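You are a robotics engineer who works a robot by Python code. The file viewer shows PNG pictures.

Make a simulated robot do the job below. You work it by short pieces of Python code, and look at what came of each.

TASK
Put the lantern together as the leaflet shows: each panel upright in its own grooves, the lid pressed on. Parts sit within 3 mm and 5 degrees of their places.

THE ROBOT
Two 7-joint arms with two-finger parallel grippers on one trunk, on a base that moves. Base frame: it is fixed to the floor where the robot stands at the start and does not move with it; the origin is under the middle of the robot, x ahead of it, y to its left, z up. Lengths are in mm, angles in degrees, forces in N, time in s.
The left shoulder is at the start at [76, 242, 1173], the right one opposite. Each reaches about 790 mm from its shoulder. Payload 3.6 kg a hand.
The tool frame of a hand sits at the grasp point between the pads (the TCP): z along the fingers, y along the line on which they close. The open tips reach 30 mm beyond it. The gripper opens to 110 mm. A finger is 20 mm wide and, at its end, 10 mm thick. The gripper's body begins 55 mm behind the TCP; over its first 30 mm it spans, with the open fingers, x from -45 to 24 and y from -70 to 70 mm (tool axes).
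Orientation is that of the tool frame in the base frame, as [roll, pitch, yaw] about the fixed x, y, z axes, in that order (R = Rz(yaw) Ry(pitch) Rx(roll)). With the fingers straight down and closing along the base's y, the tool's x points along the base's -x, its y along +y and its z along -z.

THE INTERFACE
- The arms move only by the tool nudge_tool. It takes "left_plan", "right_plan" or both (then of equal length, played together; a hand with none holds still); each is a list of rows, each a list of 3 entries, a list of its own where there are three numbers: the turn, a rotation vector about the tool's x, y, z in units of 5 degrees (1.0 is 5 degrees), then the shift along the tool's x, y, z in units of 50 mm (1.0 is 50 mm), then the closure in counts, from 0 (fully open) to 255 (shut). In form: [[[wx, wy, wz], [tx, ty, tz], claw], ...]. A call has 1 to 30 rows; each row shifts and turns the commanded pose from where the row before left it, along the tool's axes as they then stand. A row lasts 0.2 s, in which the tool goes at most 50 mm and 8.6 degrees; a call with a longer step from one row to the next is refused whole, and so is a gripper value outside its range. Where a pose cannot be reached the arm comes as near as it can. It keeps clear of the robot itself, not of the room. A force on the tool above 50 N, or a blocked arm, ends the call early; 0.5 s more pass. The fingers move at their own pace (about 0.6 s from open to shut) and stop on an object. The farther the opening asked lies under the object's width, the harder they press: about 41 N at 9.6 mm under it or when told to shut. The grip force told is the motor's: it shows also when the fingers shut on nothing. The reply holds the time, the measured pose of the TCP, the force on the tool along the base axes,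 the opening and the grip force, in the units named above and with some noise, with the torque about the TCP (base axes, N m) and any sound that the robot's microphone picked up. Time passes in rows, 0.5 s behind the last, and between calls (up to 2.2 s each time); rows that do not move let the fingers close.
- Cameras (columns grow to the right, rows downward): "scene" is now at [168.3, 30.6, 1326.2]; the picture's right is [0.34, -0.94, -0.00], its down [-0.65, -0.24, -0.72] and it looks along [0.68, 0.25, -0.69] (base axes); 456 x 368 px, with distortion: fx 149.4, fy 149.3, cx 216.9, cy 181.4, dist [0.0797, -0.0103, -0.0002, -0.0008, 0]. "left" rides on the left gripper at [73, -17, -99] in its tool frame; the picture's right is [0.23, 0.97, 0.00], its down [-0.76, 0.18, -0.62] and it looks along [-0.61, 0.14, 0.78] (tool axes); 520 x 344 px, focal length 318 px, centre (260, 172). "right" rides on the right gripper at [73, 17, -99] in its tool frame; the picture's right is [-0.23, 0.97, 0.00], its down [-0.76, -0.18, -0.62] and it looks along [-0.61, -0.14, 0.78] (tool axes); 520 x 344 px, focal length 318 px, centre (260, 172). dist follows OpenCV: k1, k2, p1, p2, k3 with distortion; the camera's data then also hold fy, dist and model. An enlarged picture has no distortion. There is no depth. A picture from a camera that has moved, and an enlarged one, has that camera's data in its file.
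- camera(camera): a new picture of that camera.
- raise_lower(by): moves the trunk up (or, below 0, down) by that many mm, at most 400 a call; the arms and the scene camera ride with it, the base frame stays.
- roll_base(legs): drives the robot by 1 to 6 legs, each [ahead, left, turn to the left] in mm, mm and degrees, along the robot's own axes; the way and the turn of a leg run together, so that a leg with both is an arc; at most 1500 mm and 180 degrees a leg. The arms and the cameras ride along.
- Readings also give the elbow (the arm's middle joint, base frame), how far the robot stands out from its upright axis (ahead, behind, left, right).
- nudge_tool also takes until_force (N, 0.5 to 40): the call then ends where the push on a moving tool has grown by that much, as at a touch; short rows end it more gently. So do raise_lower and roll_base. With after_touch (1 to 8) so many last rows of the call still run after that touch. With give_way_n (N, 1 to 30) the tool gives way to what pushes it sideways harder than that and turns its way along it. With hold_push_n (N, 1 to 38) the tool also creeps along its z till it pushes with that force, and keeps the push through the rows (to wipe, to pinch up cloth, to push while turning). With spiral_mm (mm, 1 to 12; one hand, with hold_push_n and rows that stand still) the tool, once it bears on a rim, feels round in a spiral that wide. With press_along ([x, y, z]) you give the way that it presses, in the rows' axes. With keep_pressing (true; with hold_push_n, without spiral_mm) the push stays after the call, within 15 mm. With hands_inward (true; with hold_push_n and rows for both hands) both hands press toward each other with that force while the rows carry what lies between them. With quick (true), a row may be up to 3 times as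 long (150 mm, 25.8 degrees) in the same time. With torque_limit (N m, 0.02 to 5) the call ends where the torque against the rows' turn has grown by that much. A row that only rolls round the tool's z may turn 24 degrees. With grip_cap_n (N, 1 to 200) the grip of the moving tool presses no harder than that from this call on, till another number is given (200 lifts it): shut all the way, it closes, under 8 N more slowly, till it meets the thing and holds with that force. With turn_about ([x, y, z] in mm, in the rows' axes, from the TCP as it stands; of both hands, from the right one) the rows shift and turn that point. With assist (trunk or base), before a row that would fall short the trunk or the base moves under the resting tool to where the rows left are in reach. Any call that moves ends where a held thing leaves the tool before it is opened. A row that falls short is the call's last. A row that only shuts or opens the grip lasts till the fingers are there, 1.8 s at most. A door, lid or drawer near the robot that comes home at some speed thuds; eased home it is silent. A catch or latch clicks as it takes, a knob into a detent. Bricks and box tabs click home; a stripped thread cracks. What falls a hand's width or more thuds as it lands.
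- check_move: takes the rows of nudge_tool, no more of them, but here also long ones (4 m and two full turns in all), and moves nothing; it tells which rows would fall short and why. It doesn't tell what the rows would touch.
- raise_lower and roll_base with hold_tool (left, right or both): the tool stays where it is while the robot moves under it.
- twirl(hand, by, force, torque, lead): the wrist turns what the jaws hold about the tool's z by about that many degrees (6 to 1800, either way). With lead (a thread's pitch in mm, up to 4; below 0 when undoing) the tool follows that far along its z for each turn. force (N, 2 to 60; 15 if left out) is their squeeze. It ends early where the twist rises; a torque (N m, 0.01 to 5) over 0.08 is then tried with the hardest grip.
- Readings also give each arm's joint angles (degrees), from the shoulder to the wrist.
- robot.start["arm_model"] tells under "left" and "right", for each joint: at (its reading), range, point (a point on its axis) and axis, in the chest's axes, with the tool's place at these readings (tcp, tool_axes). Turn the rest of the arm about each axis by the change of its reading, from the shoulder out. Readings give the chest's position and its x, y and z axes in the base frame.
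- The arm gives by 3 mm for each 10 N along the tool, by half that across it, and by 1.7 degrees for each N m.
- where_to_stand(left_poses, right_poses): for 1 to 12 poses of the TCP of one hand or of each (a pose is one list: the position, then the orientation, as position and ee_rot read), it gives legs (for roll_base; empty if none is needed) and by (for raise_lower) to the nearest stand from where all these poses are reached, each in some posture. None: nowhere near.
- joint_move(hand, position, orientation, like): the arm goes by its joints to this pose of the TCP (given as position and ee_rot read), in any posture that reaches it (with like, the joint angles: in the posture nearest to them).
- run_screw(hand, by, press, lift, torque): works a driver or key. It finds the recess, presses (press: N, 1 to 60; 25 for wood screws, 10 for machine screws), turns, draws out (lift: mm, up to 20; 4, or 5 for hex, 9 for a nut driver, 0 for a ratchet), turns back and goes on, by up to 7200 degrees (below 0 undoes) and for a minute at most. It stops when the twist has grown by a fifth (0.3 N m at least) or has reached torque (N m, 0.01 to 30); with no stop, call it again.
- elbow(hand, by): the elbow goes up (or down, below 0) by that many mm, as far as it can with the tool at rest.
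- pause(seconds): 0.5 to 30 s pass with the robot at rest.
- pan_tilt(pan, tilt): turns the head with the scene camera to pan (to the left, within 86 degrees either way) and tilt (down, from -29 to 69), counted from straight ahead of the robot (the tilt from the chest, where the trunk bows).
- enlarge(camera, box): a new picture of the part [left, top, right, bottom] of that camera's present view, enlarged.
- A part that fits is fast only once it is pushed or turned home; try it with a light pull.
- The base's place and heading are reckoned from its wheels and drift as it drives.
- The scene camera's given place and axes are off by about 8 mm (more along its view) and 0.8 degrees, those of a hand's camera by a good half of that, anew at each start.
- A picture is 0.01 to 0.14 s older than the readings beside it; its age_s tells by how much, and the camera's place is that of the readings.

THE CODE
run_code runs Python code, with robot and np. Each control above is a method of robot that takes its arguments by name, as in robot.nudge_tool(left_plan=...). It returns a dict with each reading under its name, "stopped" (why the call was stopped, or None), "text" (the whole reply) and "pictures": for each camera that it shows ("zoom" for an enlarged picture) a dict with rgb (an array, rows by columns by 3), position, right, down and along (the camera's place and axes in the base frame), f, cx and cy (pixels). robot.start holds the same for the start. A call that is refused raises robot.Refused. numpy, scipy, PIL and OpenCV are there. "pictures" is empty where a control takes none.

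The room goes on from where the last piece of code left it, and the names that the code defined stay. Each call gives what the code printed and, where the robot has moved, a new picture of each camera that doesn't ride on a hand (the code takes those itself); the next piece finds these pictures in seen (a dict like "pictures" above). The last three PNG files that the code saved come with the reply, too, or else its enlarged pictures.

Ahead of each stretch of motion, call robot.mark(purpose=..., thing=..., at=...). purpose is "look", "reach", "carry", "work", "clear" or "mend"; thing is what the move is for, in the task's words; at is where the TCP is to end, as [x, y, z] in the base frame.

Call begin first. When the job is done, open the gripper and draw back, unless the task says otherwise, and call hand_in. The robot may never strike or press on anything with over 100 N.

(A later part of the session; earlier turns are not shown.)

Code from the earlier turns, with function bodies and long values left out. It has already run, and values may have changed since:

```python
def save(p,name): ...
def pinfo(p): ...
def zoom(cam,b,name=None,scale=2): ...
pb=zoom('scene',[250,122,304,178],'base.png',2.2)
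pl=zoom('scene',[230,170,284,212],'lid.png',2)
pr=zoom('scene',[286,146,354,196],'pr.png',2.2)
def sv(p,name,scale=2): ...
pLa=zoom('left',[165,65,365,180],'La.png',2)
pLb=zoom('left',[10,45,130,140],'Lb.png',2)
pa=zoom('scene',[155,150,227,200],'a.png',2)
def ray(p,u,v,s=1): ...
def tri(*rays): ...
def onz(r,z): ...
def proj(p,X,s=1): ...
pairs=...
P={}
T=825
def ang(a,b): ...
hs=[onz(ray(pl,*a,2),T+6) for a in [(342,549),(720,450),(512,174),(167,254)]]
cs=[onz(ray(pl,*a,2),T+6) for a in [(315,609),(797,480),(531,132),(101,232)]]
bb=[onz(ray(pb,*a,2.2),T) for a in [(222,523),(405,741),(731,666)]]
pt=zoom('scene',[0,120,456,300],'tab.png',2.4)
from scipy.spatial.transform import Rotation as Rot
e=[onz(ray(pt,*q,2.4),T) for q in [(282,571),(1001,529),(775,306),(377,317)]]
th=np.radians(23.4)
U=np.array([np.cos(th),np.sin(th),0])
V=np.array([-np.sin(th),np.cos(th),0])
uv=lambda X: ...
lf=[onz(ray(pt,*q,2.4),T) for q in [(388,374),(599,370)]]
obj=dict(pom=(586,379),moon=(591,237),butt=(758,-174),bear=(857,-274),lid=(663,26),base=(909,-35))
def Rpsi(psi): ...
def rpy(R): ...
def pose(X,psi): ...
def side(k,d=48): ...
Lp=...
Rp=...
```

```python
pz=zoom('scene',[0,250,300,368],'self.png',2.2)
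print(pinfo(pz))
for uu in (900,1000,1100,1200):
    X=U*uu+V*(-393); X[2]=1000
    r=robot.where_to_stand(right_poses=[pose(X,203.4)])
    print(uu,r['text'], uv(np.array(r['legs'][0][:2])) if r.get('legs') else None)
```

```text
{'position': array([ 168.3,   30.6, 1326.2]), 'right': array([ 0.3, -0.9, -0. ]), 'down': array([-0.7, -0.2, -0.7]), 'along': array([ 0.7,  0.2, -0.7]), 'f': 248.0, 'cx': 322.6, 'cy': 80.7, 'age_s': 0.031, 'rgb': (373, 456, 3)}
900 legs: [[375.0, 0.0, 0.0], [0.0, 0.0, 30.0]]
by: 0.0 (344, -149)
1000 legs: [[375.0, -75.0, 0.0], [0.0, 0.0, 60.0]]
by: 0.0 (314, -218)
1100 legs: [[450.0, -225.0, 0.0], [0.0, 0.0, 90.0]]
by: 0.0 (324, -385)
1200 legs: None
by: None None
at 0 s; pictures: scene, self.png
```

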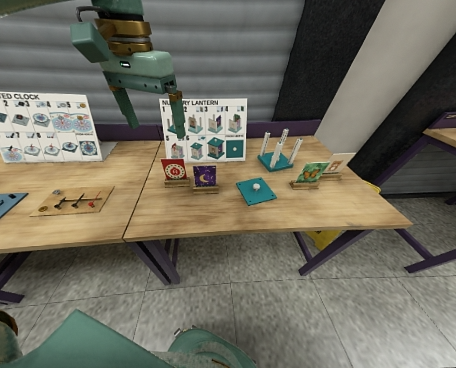

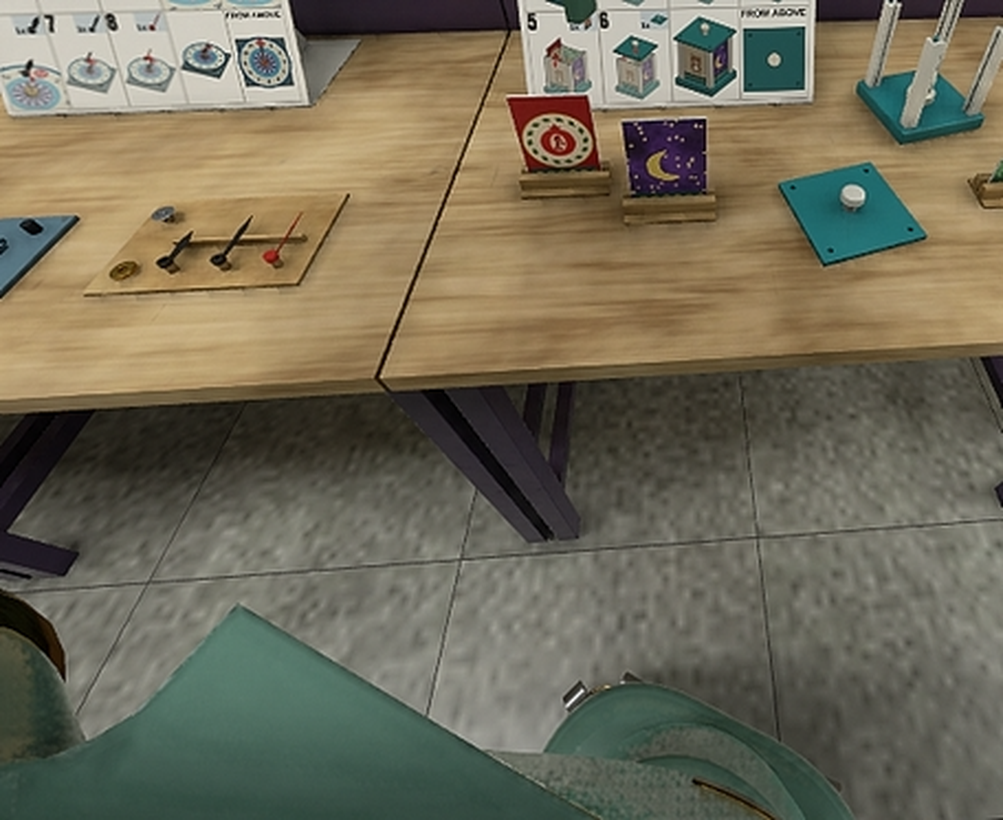

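```python
for q in [(738,665),(390,690),(425,686),(765,628),(793,603)]:
    X=onz(ray(pt,*q,2.4),0); print(q,X,uv(X))
for q in [(415,805),(470,790),(620,893)]:
    for z in (100,300):
        X=onz(ray(pt,*q,2.4),z); print('self',q,X)
AM=robot.start['arm_model']
def fk(hand,q):
    m=AM[hand]; R=np.eye(3); t=np.zeros(3); pts=[]
    for i in range(7):
        a=np.array(m['axis'][i]); a/=np.linalg.norm(a); p=np.array(m['point'][i])
        pts.append(R@p+t)
        Ri=Rot.from_rotvec(a*np.radians(q[i]-m['at'][i])).as_matrix()
        t=R@(p-Ri@p)+t; R=R@Ri
    return R@np.array(m['tcp'])+t, R@np.array(m['tool_axes']).T, pts
C0=np.array(robot.start['chest position']); CA0=np.array(robot.start['chest axes']).T
from scipy.optimize import least_squares
def ik(hand,X,R,q0,C=C0,CA=CA0,w=0.02):
    Xc=CA.T@(np.array(X)-C); Rc=CA.T@R; rg=np.array(AM[hand]['range'])
    def f(q):
        p,Rq,_=fk(hand,q)
        return np.r_[p-Xc, 3*np.degrees(Rot.from_matrix(Rq.T@Rc).as_rotvec()), w*(q-q0)]
    s=least_squares(f,np.clip(q0,rg[:,0]+1.01,rg[:,1]-1.01),bounds=(rg[:,0]+1,rg[:,1]-1))
    return s.x, np.linalg.norm(s.fun[:6])
u0,v0=300,-380
def loc(u,v,z): return np.array([u-u0,v-v0,z])
def sideuv(k,d=48):
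    a=np.radians(13+180+90*k); return (820+d*np.cos(a),-393+d*np.sin(a))
def sim(hand,wps):
    q=np.array(AM[hand]['at'],float); 
    p0=np.array(robot.start[hand+'_position']); psi0=180
    for nm,X,psi in wps:
        for s in np.linspace(0,1,9)[1:]:
            q,e=ik(hand,p0+(X-p0)*s,Rpsi(psi0+(psi-psi0)*s),q)
        print(hand,nm,q,round(e,1),'elbow',CA0@fk(hand,q)[2][3]+C0)
        p0,psi0=X,psi
sim('right',[('bear',loc(678,-592,1060),270),('bear',loc(678,-592,965),270),('up',loc(678,-592,1130),270),('s0',loc(*sideuv(0),1135),283),('s0',loc(*sideuv(0),985),283),('s0',loc(*sideuv(0),1080),283),
 ('butt',loc(627,-461,1060),270),('butt',loc(627,-461,965),270),('up',loc(627,-461,1140),270),('s2',loc(*sideuv(2),1135),463),('s2',loc(*sideuv(2),985),463)])
sim('left',[('moon',loc(637,-17,1060),90),('moon',loc(637,-17,965),90),('up',loc(637,-17,1130),90),('s1',loc(*sideuv(1),1135),193),('s1',loc(*sideuv(1),985),193),('s1',loc(*sideuv(1),1080),193),
 ('pom',loc(688,115,1060),90),('pom',loc(688,115,965),90),('up',loc(688,115,1140),90),('s3',loc(*sideuv(3),1135),13),('s3',loc(*sideuv(3),985),13),('lid',loc(619,-239,1060),103),('lid',loc(619,-239,870),103),('top',loc(820,-393,1040),103)])
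```

```text
(738, 665) [ 722.7 -442.6    0. ] (487, -693)
(390, 690) [318.3 485.7   0. ] (485, 319)
(425, 686) [360.7 397.4   0. ] (489, 221)
(765, 628) [ 861.9 -524.6    0. ] (583, -824)
(793, 603) [ 977.3 -616.1    0. ] (652, -954)
self (415, 805) [138.6 275.2 100. ]
self (415, 805) [143.5 235.3 300. ]
self (470, 790) [202.9 170.8 100. ]
self (470, 790) [197.2 148.  300. ]
self (620, 893) [ 167.3 -176.   100. ]
self (620, 893) [ 167.4 -142.3  300. ]
right bear [ 106.9   54.6  -82.7  128.7 -119.2  120.9  123.8] 0.0 elbow [ 278.  -479.9 1205. ]
right bear [  94.2   55.5  -88.5  130.7 -128.9  109.4  130. ] 0.0 elbow [ 276.2 -483.  1157.3]
right up [ 116.9   52.5  -80.5  123.3 -114.3  129.8  117.5] 0.0 elbow [ 277.3 -472.3 1243. ]
right s0 [ 116.4   13.8  -85.2   86.3 -116.8  124.   108.3] 0.0 elbow [ 371.2 -288.7 1268.1]
right s0 [  98.8   15.8  -89.3   93.7 -126.   110.4  119.2] 0.0 elbow [ 384.3 -299.3 1172.1]
right s0 [ 109.7   15.   -86.    90.7 -119.9  119.   113.3] 0.0 elbow [ 379.4 -295.  1232.2]
right butt [ 102.2   27.8  -76.5  129.8 -121.3  123.8  150.2] 0.0 elbow [ 364.5 -362.9 1195.9]
right butt [  91.4   28.9  -86.7  131.9 -133.7  115.5  154.1] 0.0 elbow [ 360.9 -367.9 1136.9]
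right up [ 112.2   26.5  -70.5  123.3 -113.2  130.9  144.3] 0.0 elbow [ 357.7 -357.2 1249.1]
right s2 [ 122.    -1.3 -102.7   51.  -103.   116.3  -91.1] 0.0 elbow [ 365.4 -207.1 1288.7]
right s2 [ 106.2    2.5 -102.8   61.2 -108.2   99.3  -76.4] 0.0 elbow [ 387.5 -227.4 1205.8]
left moon [ 112.5   85.9  -87.   132.   146.8 -126.8    2.3] 0.0 elbow [ 125.5  550.3 1186.8]
left moon [ 100.7   87.6  -95.8  134.1  120.4 -105.2  -10.2] 0.0 elbow [ 118.1  551.6 1171.7]
left up [ 155.8   80.4 -119.7  126.5  163.  -134.4    6.9] 0.1 elbow [ 130.3  544.6 1229.7]
left s1 [ 128.    -9.4 -111.6   51.5  163.  -108.4  102.8] 0.0 elbow [ 347.   163.5 1310.7]
left s1 [ 115.    -7.8 -117.3   61.7  144.4  -87.1   99.7] 0.0 elbow [ 373.8  173.3 1244.5]
left s1 [ 123.7   -7.8 -113.3   57.8  155.5  -99.4  101.7] 0.0 elbow [ 358.6  172.1 1290.4]
left pom [ 122.6   88.5  -99.9  105.7  140.8 -129.1  -25.9] 0.0 elbow [ 112.1  552.2 1183.6]
left pom [ 114.    90.1 -108.3  107.4  122.1 -105.   -39.5] 0.0 elbow [ 104.9  553.1 1171.6]
left up [ 133.9   83.4  -98.9   99.8  162.7 -152.5   -8.1] 0.0 elbow [ 131.5  547.8 1206.4]
left s3 [ 110.9   12.2  -78.8   77.9  148.4 -133.9  -49.3] 0.0 elbow [ 379.4  279.2 1242.9]
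left s3 [  90.    14.3  -77.2   85.6  123.6 -124.   -54.2] 0.0 elbow [ 382.7  290.5 1131.2]
left lid [ 121.8   42.3  -95.4  137.3  140.5 -102.1   48. ] 0.0 elbow [ 308.   429.7 1267.5]
left lid [  90.8   40.4 -107.6  134.6   97.1  -93.9   48.5] 0.0 elbow [ 327.7  422.3 1127.8]
left top [ 108.5    5.7  -93.3   74.   135.2 -110.    26.6] 0.0 elbow [ 385.5  243.3 1223.2]
at 0 s; pictures: none, as the robot has not moved
```

```python
u0,v0=298,-372
tgt=U*u0+V*v0; print(tgt)
a=np.radians(23.4)
d=tgt[:2]-np.array([0.5,-2.0])
leg=np.array([[np.cos(a/2),np.sin(a/2)],[-np.sin(a/2),np.cos(a/2)]])@d*(a/2)/np.sin(a/2)
print(leg)
robot.mark(purpose='reach',thing='the lantern parts on the table',at=[1043.0,-494.0,1088.0])
r=robot.roll_base(legs=[[float(leg[0]),float(leg[1]),23.4]])
print(r['text']); last=r
```

```text
[ 421.2 -223.1    0. ]
[ 369.7 -303.9]
time: 5.1
left_position: [711.1, 192.1, 1185.9]
left_ee_rot: [180.0, 0.0, -156.5]
left_wrist_force: [-1.1, -1.1, -0.2]
left_ft_torque: [0.02, 0.02, 0.03]
left_gripper_width: 109.9
left_finger_force: 0.1
left_joint angles: [138.2, 53.3, -101.9, 106.0, 163.9, -128.5, 99.5]
left_elbow: [457.9, 307.8, 1299.4]
right_position: [1041.1, -486.8, 1089.6]
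right_ee_rot: [179.9, 0.0, -156.7]
right_wrist_force: [0.1, 0.0, -0.5]
right_ft_torque: [0.0, 0.02, -0.03]
right_gripper_width: 110.1
right_finger_force: 0.1
right_joint angles: [112.1, 73.9, -87.0, 88.4, -136.1, 133.8, 145.6]
right_elbow: [808.0, -638.3, 1197.3]
trunk travel left (down, up): [-289.0, 474.0]
robot x, y, heading: [421.6, -223.0, 23.4]
stands out: [520.0, 299.0, 545.0, 595.0]
chest position: [475.1, -199.9, 1177.2]
chest axes: [[0.9062, 0.3924, -0.1578], [-0.3974, 0.9177, 0.0], [0.1448, 0.0627, 0.9875]]
head pan, tilt: [20.0, 43.8]
at 5 s; pictures: scene
```

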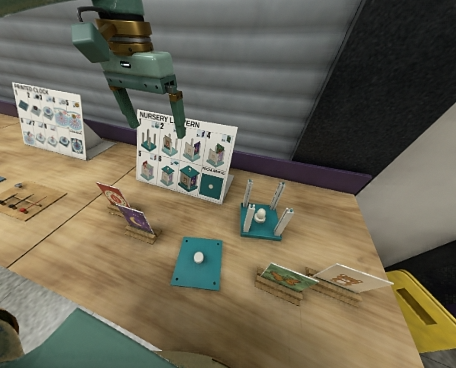

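```python
S1=seen['scene']; print(pinfo(S1))
zoom('scene',[134,118,190,165],'l1.png',2.2)
zoom('scene',[178,128,238,180],'l2.png',2.2)
zoom('scene',[134,150,204,200],'l3.png',2.4)
```

```text
{'position': array([ 564.4, -126.8, 1326.3]), 'right': array([ 0.7, -0.7, -0. ]), 'down': array([-0.5, -0.5, -0.7]), 'along': array([ 0.5,  0.5, -0.7]), 'f': 149.4, 'cx': 216.9, 'cy': 181.4, 'fy': 149.3, 'dist': array([ 0.1, -0. , -0. , -0. ,  0. ]), 'model': 'radial', 'age_s': 0.034, 'rgb': (368, 456, 3)}
at 5 s; pictures: l1.png, l2.png, l3.png
```

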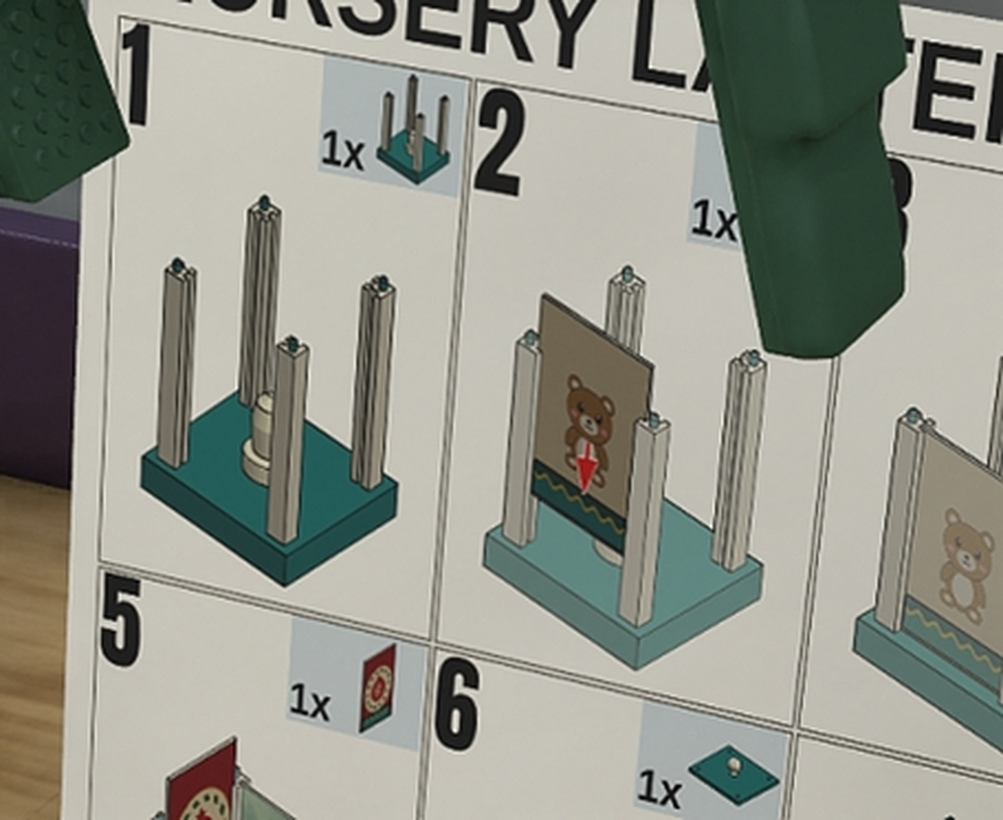

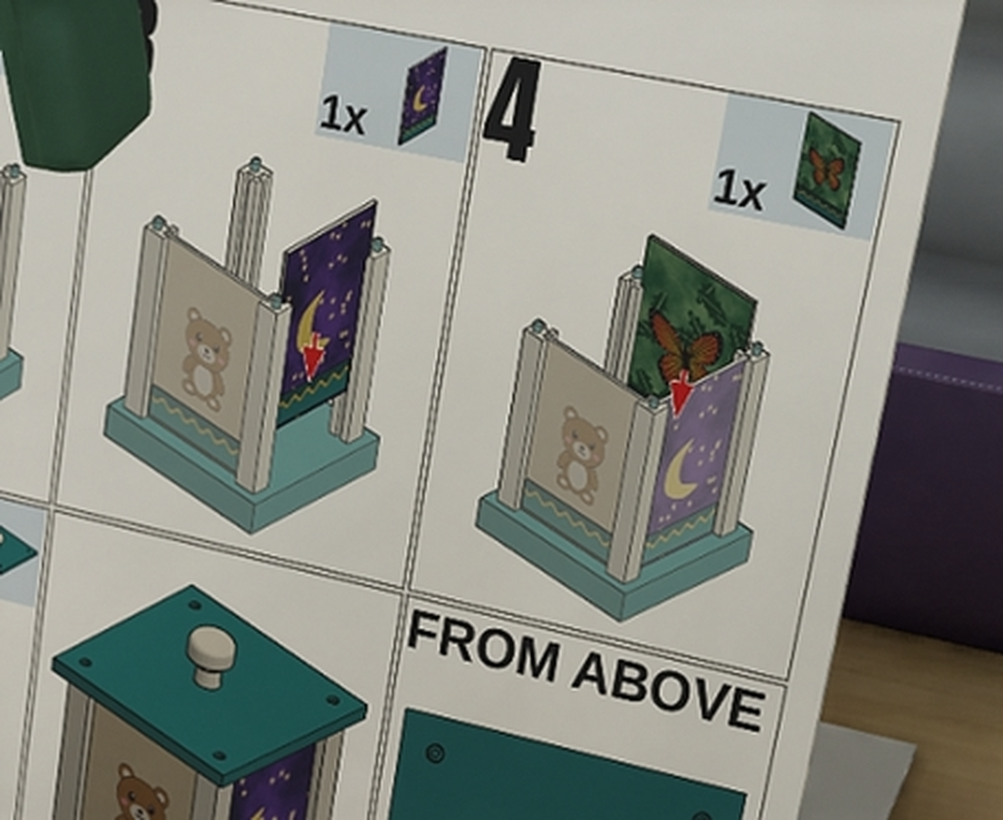

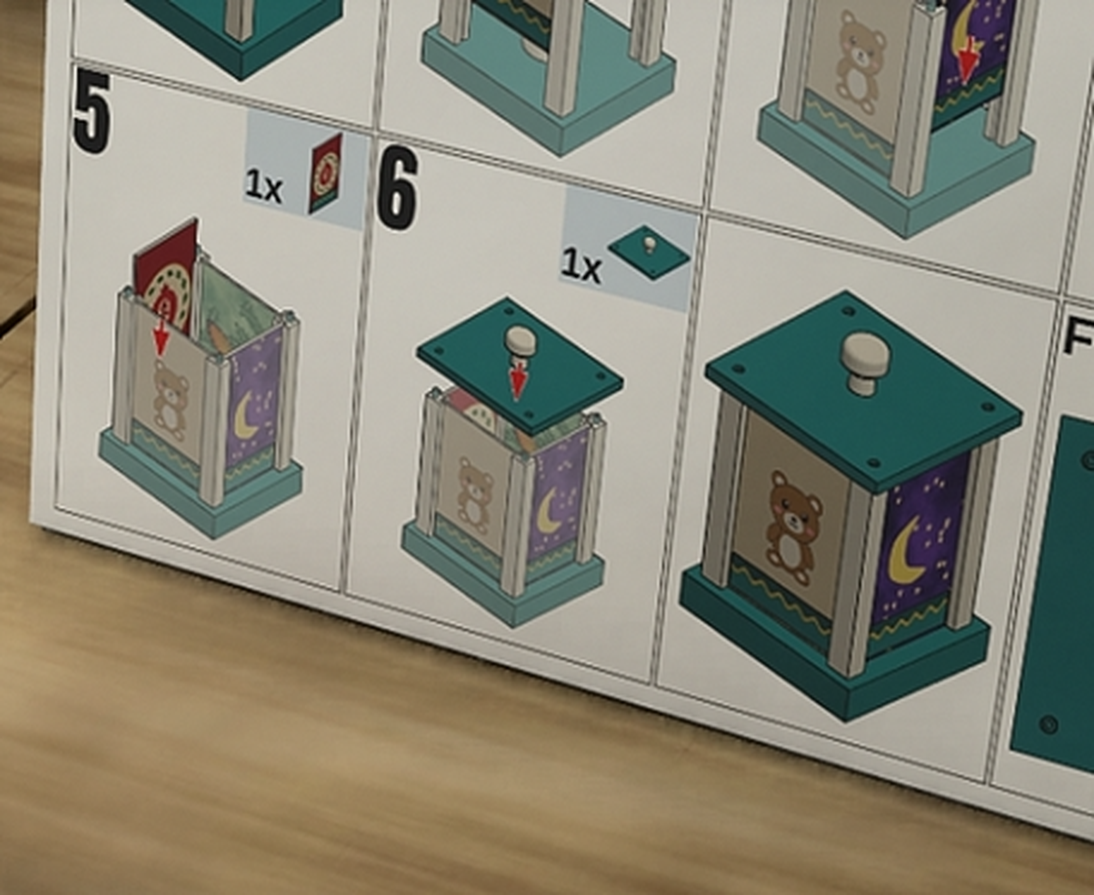

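```python
pb1=zoom('scene',[230,174,304,246],'base.png',2.6)
pl1=zoom('scene',[162,230,234,296],'lid.png',2.2)
pr1=zoom('scene',[250,250,398,316],'pr.png',2.6)
for p in (pb1,pl1,pr1): print(pinfo(p))
```

```text
{'position': array([ 564.4, -126.8, 1326.3]), 'right': array([ 0.7, -0.7, -0. ]), 'down': array([-0.5, -0.5, -0.7]), 'along': array([ 0.5,  0.5, -0.7]), 'f': 782.3, 'cx': -28.8, 'cy': 38.8, 'age_s': 0.034, 'rgb': (373, 456, 3)}
{'position': array([ 564.4, -126.8, 1326.3]), 'right': array([ 0.7, -0.7, -0. ]), 'down': array([-0.5, -0.5, -0.7]), 'along': array([ 0.5,  0.5, -0.7]), 'f': 890.4, 'cx': 337.9, 'cy': -284.5, 'age_s': 0.034, 'rgb': (373, 456, 3)}
{'position': array([ 564.4, -126.8, 1326.3]), 'right': array([ 0.7, -0.7, -0. ]), 'down': array([-0.5, -0.5, -0.7]), 'along': array([ 0.5,  0.5, -0.7]), 'f': 505.2, 'cx': -106.4, 'cy': -136.3, 'age_s': 0.034, 'rgb': (373, 456, 3)}
at 5 s; pictures: base.png, lid.png, pr.png
```

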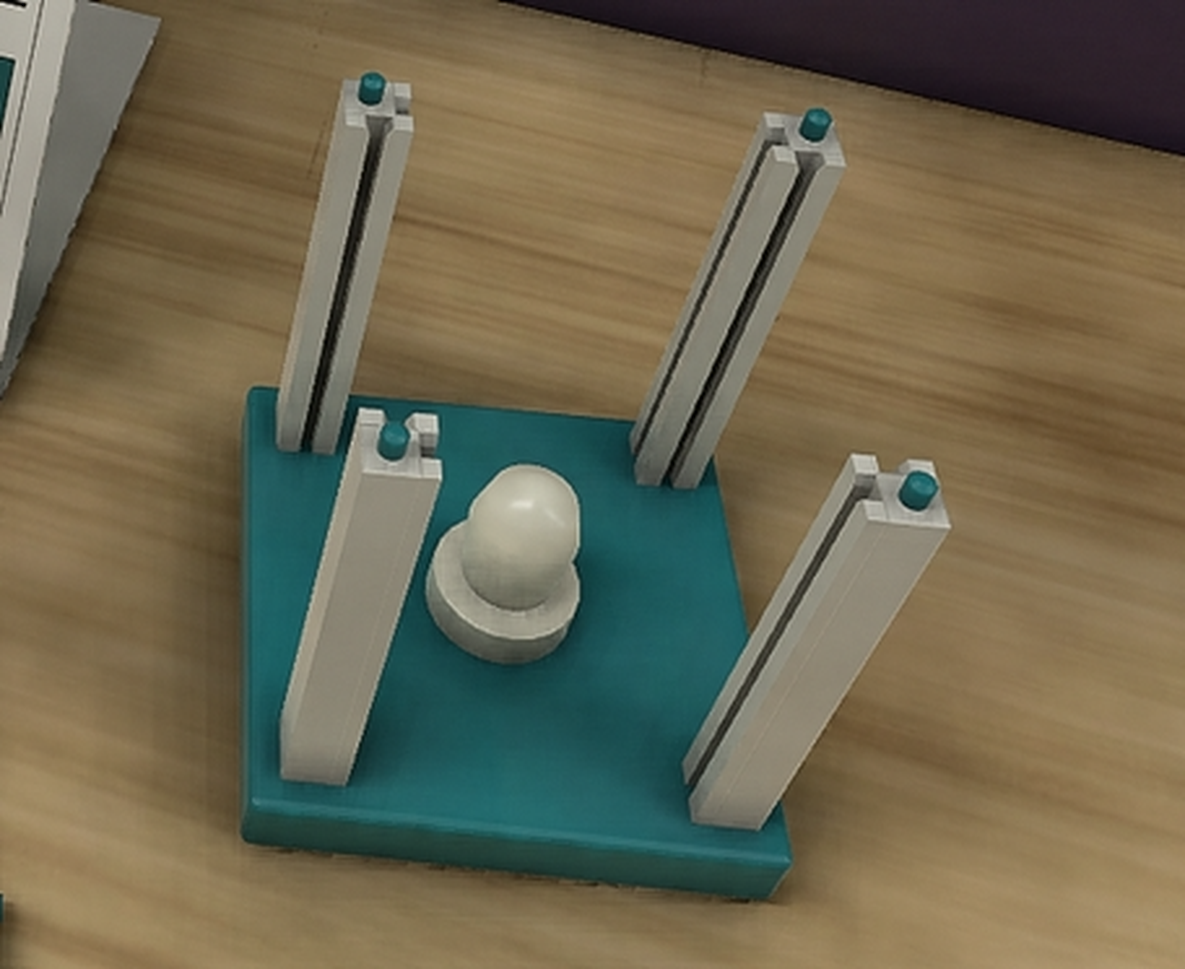

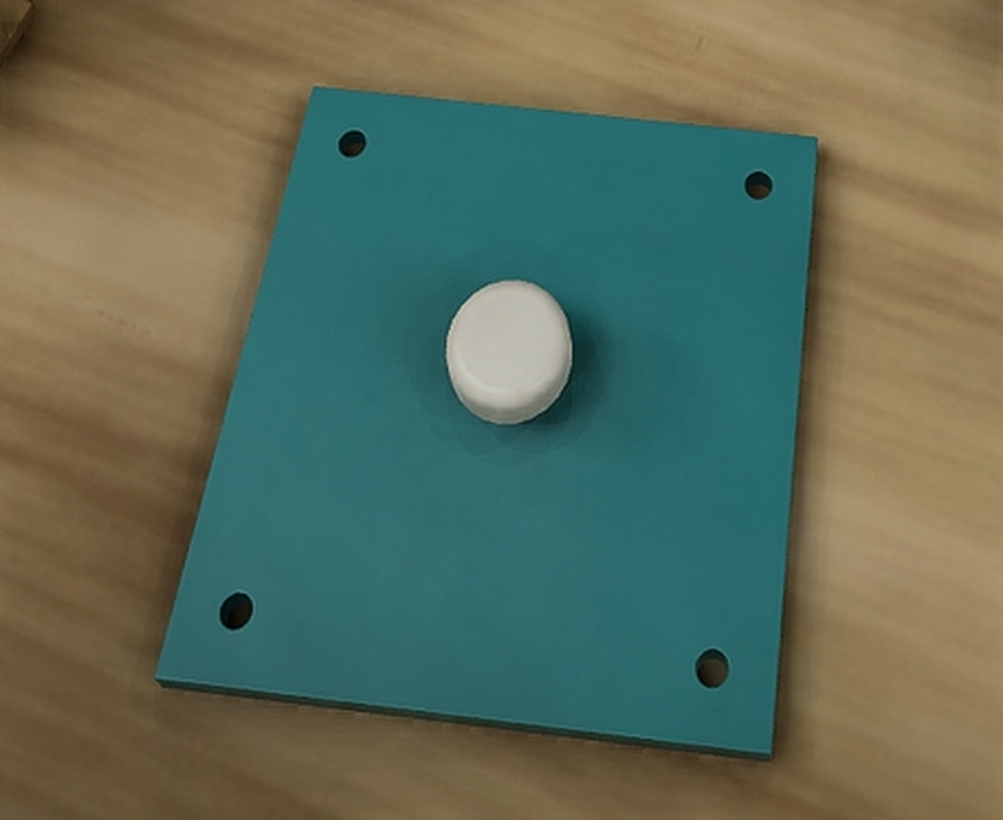

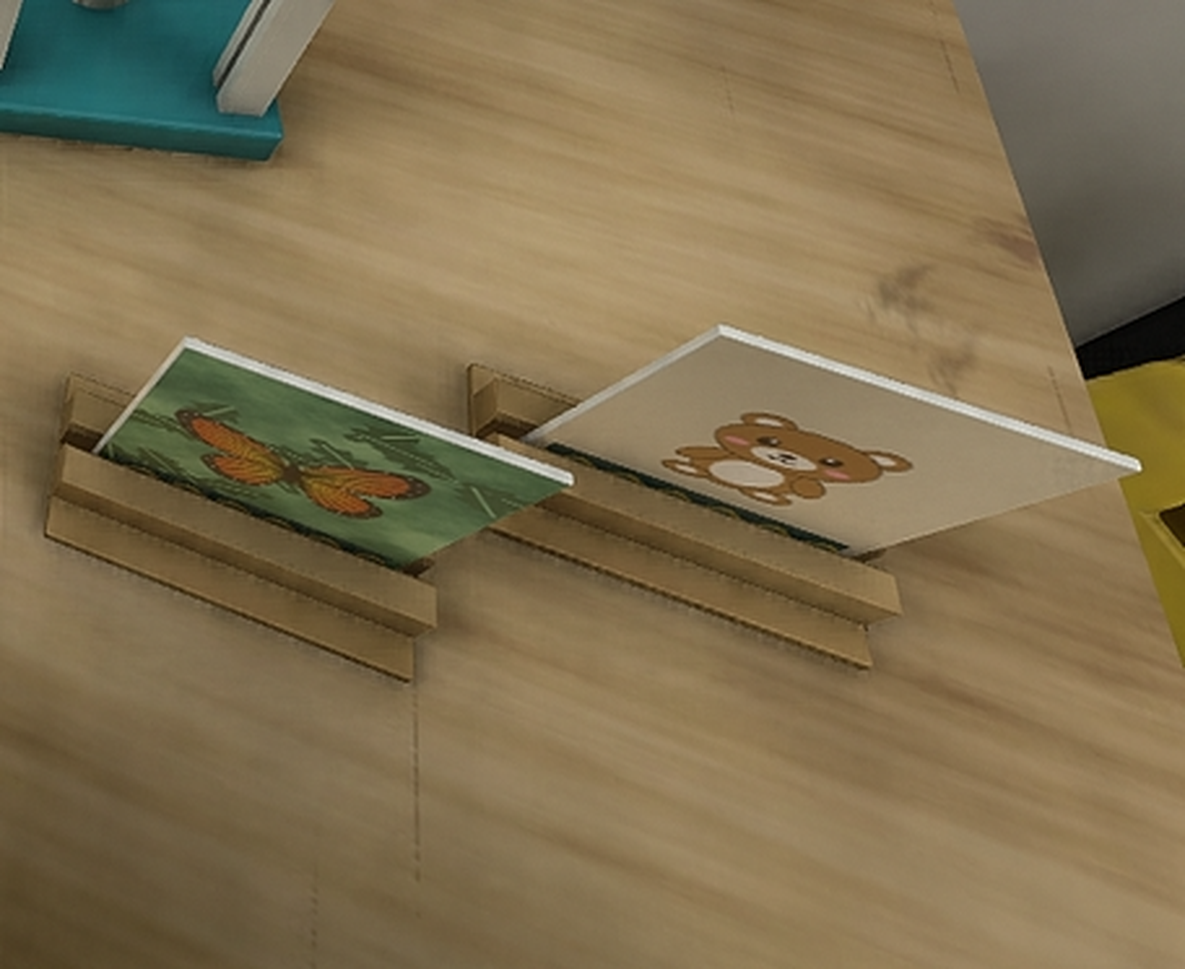

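```python
np.set_printoptions(precision=2,suppress=True,linewidth=160)
for i in range(3):
    r=robot.camera(camera='left'); print({k:v for k,v in r.items() if k not in('pictures','text')} if i==0 else '', r['pictures']['left']['position'],r['pictures']['left']['along']*100)
L1=r['pictures']['left']; R1=robot.camera(camera='right')['pictures']['right']
sv(L1,'L1.png'); sv(R1,'R1.png')
pa1=zoom('scene',[90,174,166,248],'a.png',2.6); print(pinfo(pa1))
```

```text
{'stopped': None, 'taken': ''} [ 649.9  147.9 1284.9] [ 50.05  37.14 -78.19]
 [ 649.9  147.9 1284.9] [ 50.05  37.14 -78.19]
 [ 649.9  147.9 1284.9] [ 50.05  37.14 -78.19]
{'position': array([ 564.4, -126.8, 1326.3]), 'right': array([ 0.69, -0.73, -0.  ]), 'down': array([-0.5 , -0.48, -0.72]), 'along': array([ 0.52,  0.5 , -0.69]), 'f': 767.6, 'cx': 666.0, 'cy': 37.6, 'age_s': 0.034, 'rgb': (373, 456, 3)}
at 5 s; pictures: L1.png, R1.png, a.png
```

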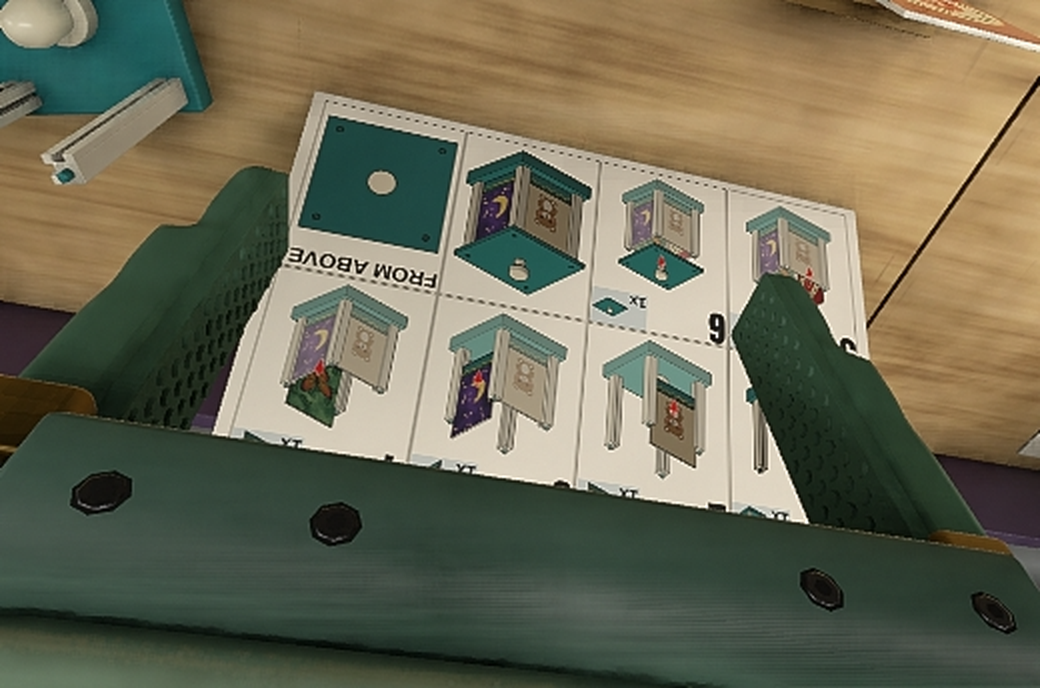

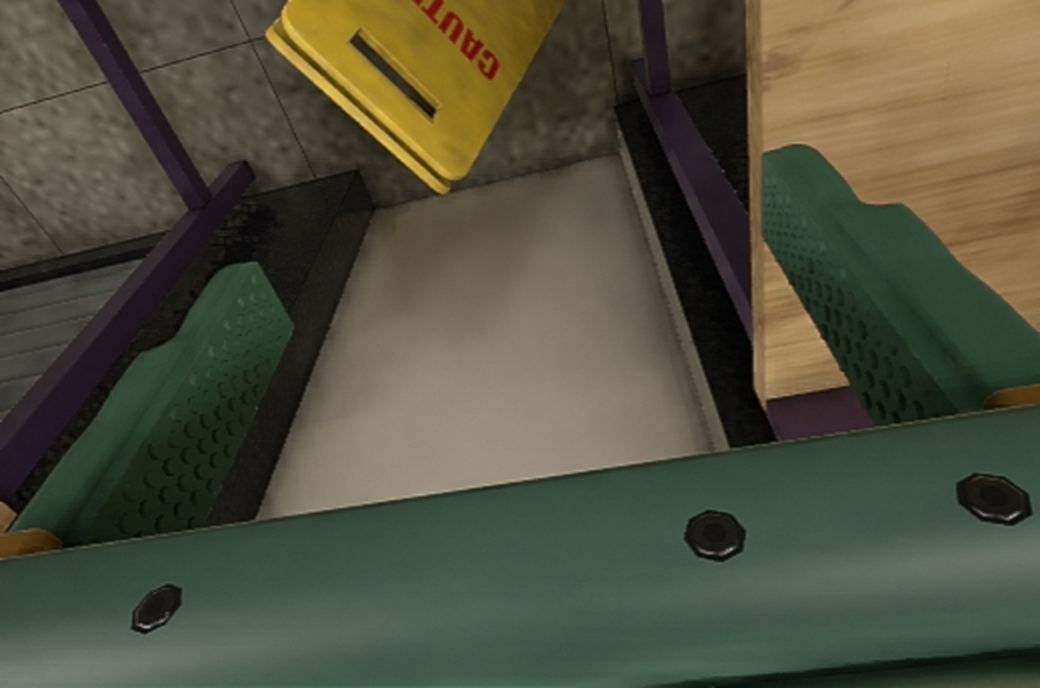

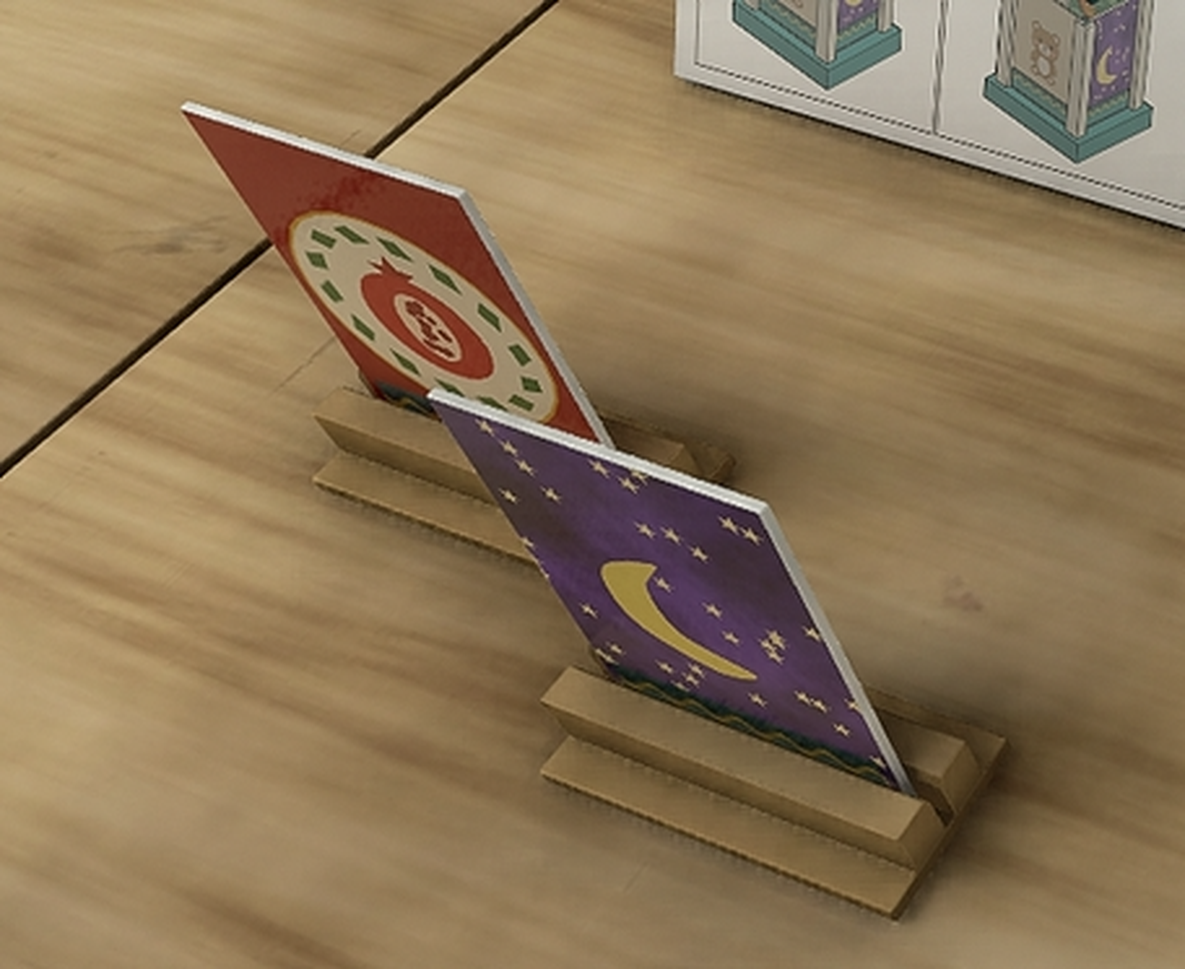

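```python
pL1a=zoom('left',[0,0,170,100],'La.png',2.2)
pb1f=zoom('scene',[244,200,298,216],'bf.png',2.6)
pb1b=zoom('scene',[244,176,288,190],'bb.png',2.6)
for p in (pL1a,pb1f,pb1b): print(pinfo(p))
```

```text
{'position': array([ 649.9,  147.9, 1284.9]), 'right': array([-0.6,  0.8, -0. ]), 'down': array([0.63, 0.47, 0.62]), 'along': array([ 0.5 ,  0.37, -0.78]), 'f': 972.9, 'cx': 795.3, 'cy': 526.1, 'age_s': 0.047, 'rgb': (344, 520, 3)}
{'position': array([ 564.4, -126.8, 1326.3]), 'right': array([ 0.69, -0.73, -0.  ]), 'down': array([-0.5 , -0.48, -0.72]), 'along': array([ 0.52,  0.5 , -0.69]), 'f': 1299.4, 'cx': -234.7, 'cy': -42.8, 'age_s': 0.034, 'rgb': (373, 456, 3)}
{'position': array([ 564.4, -126.8, 1326.3]), 'right': array([ 0.69, -0.73, -0.  ]), 'down': array([-0.5 , -0.48, -0.72]), 'along': array([ 0.52,  0.5 , -0.69]), 'f': 1586.0, 'cx': -287.2, 'cy': 169.3, 'age_s': 0.034, 'rgb': (373, 456, 3)}
at 5 s; pictures: La.png, bf.png, bb.png
```

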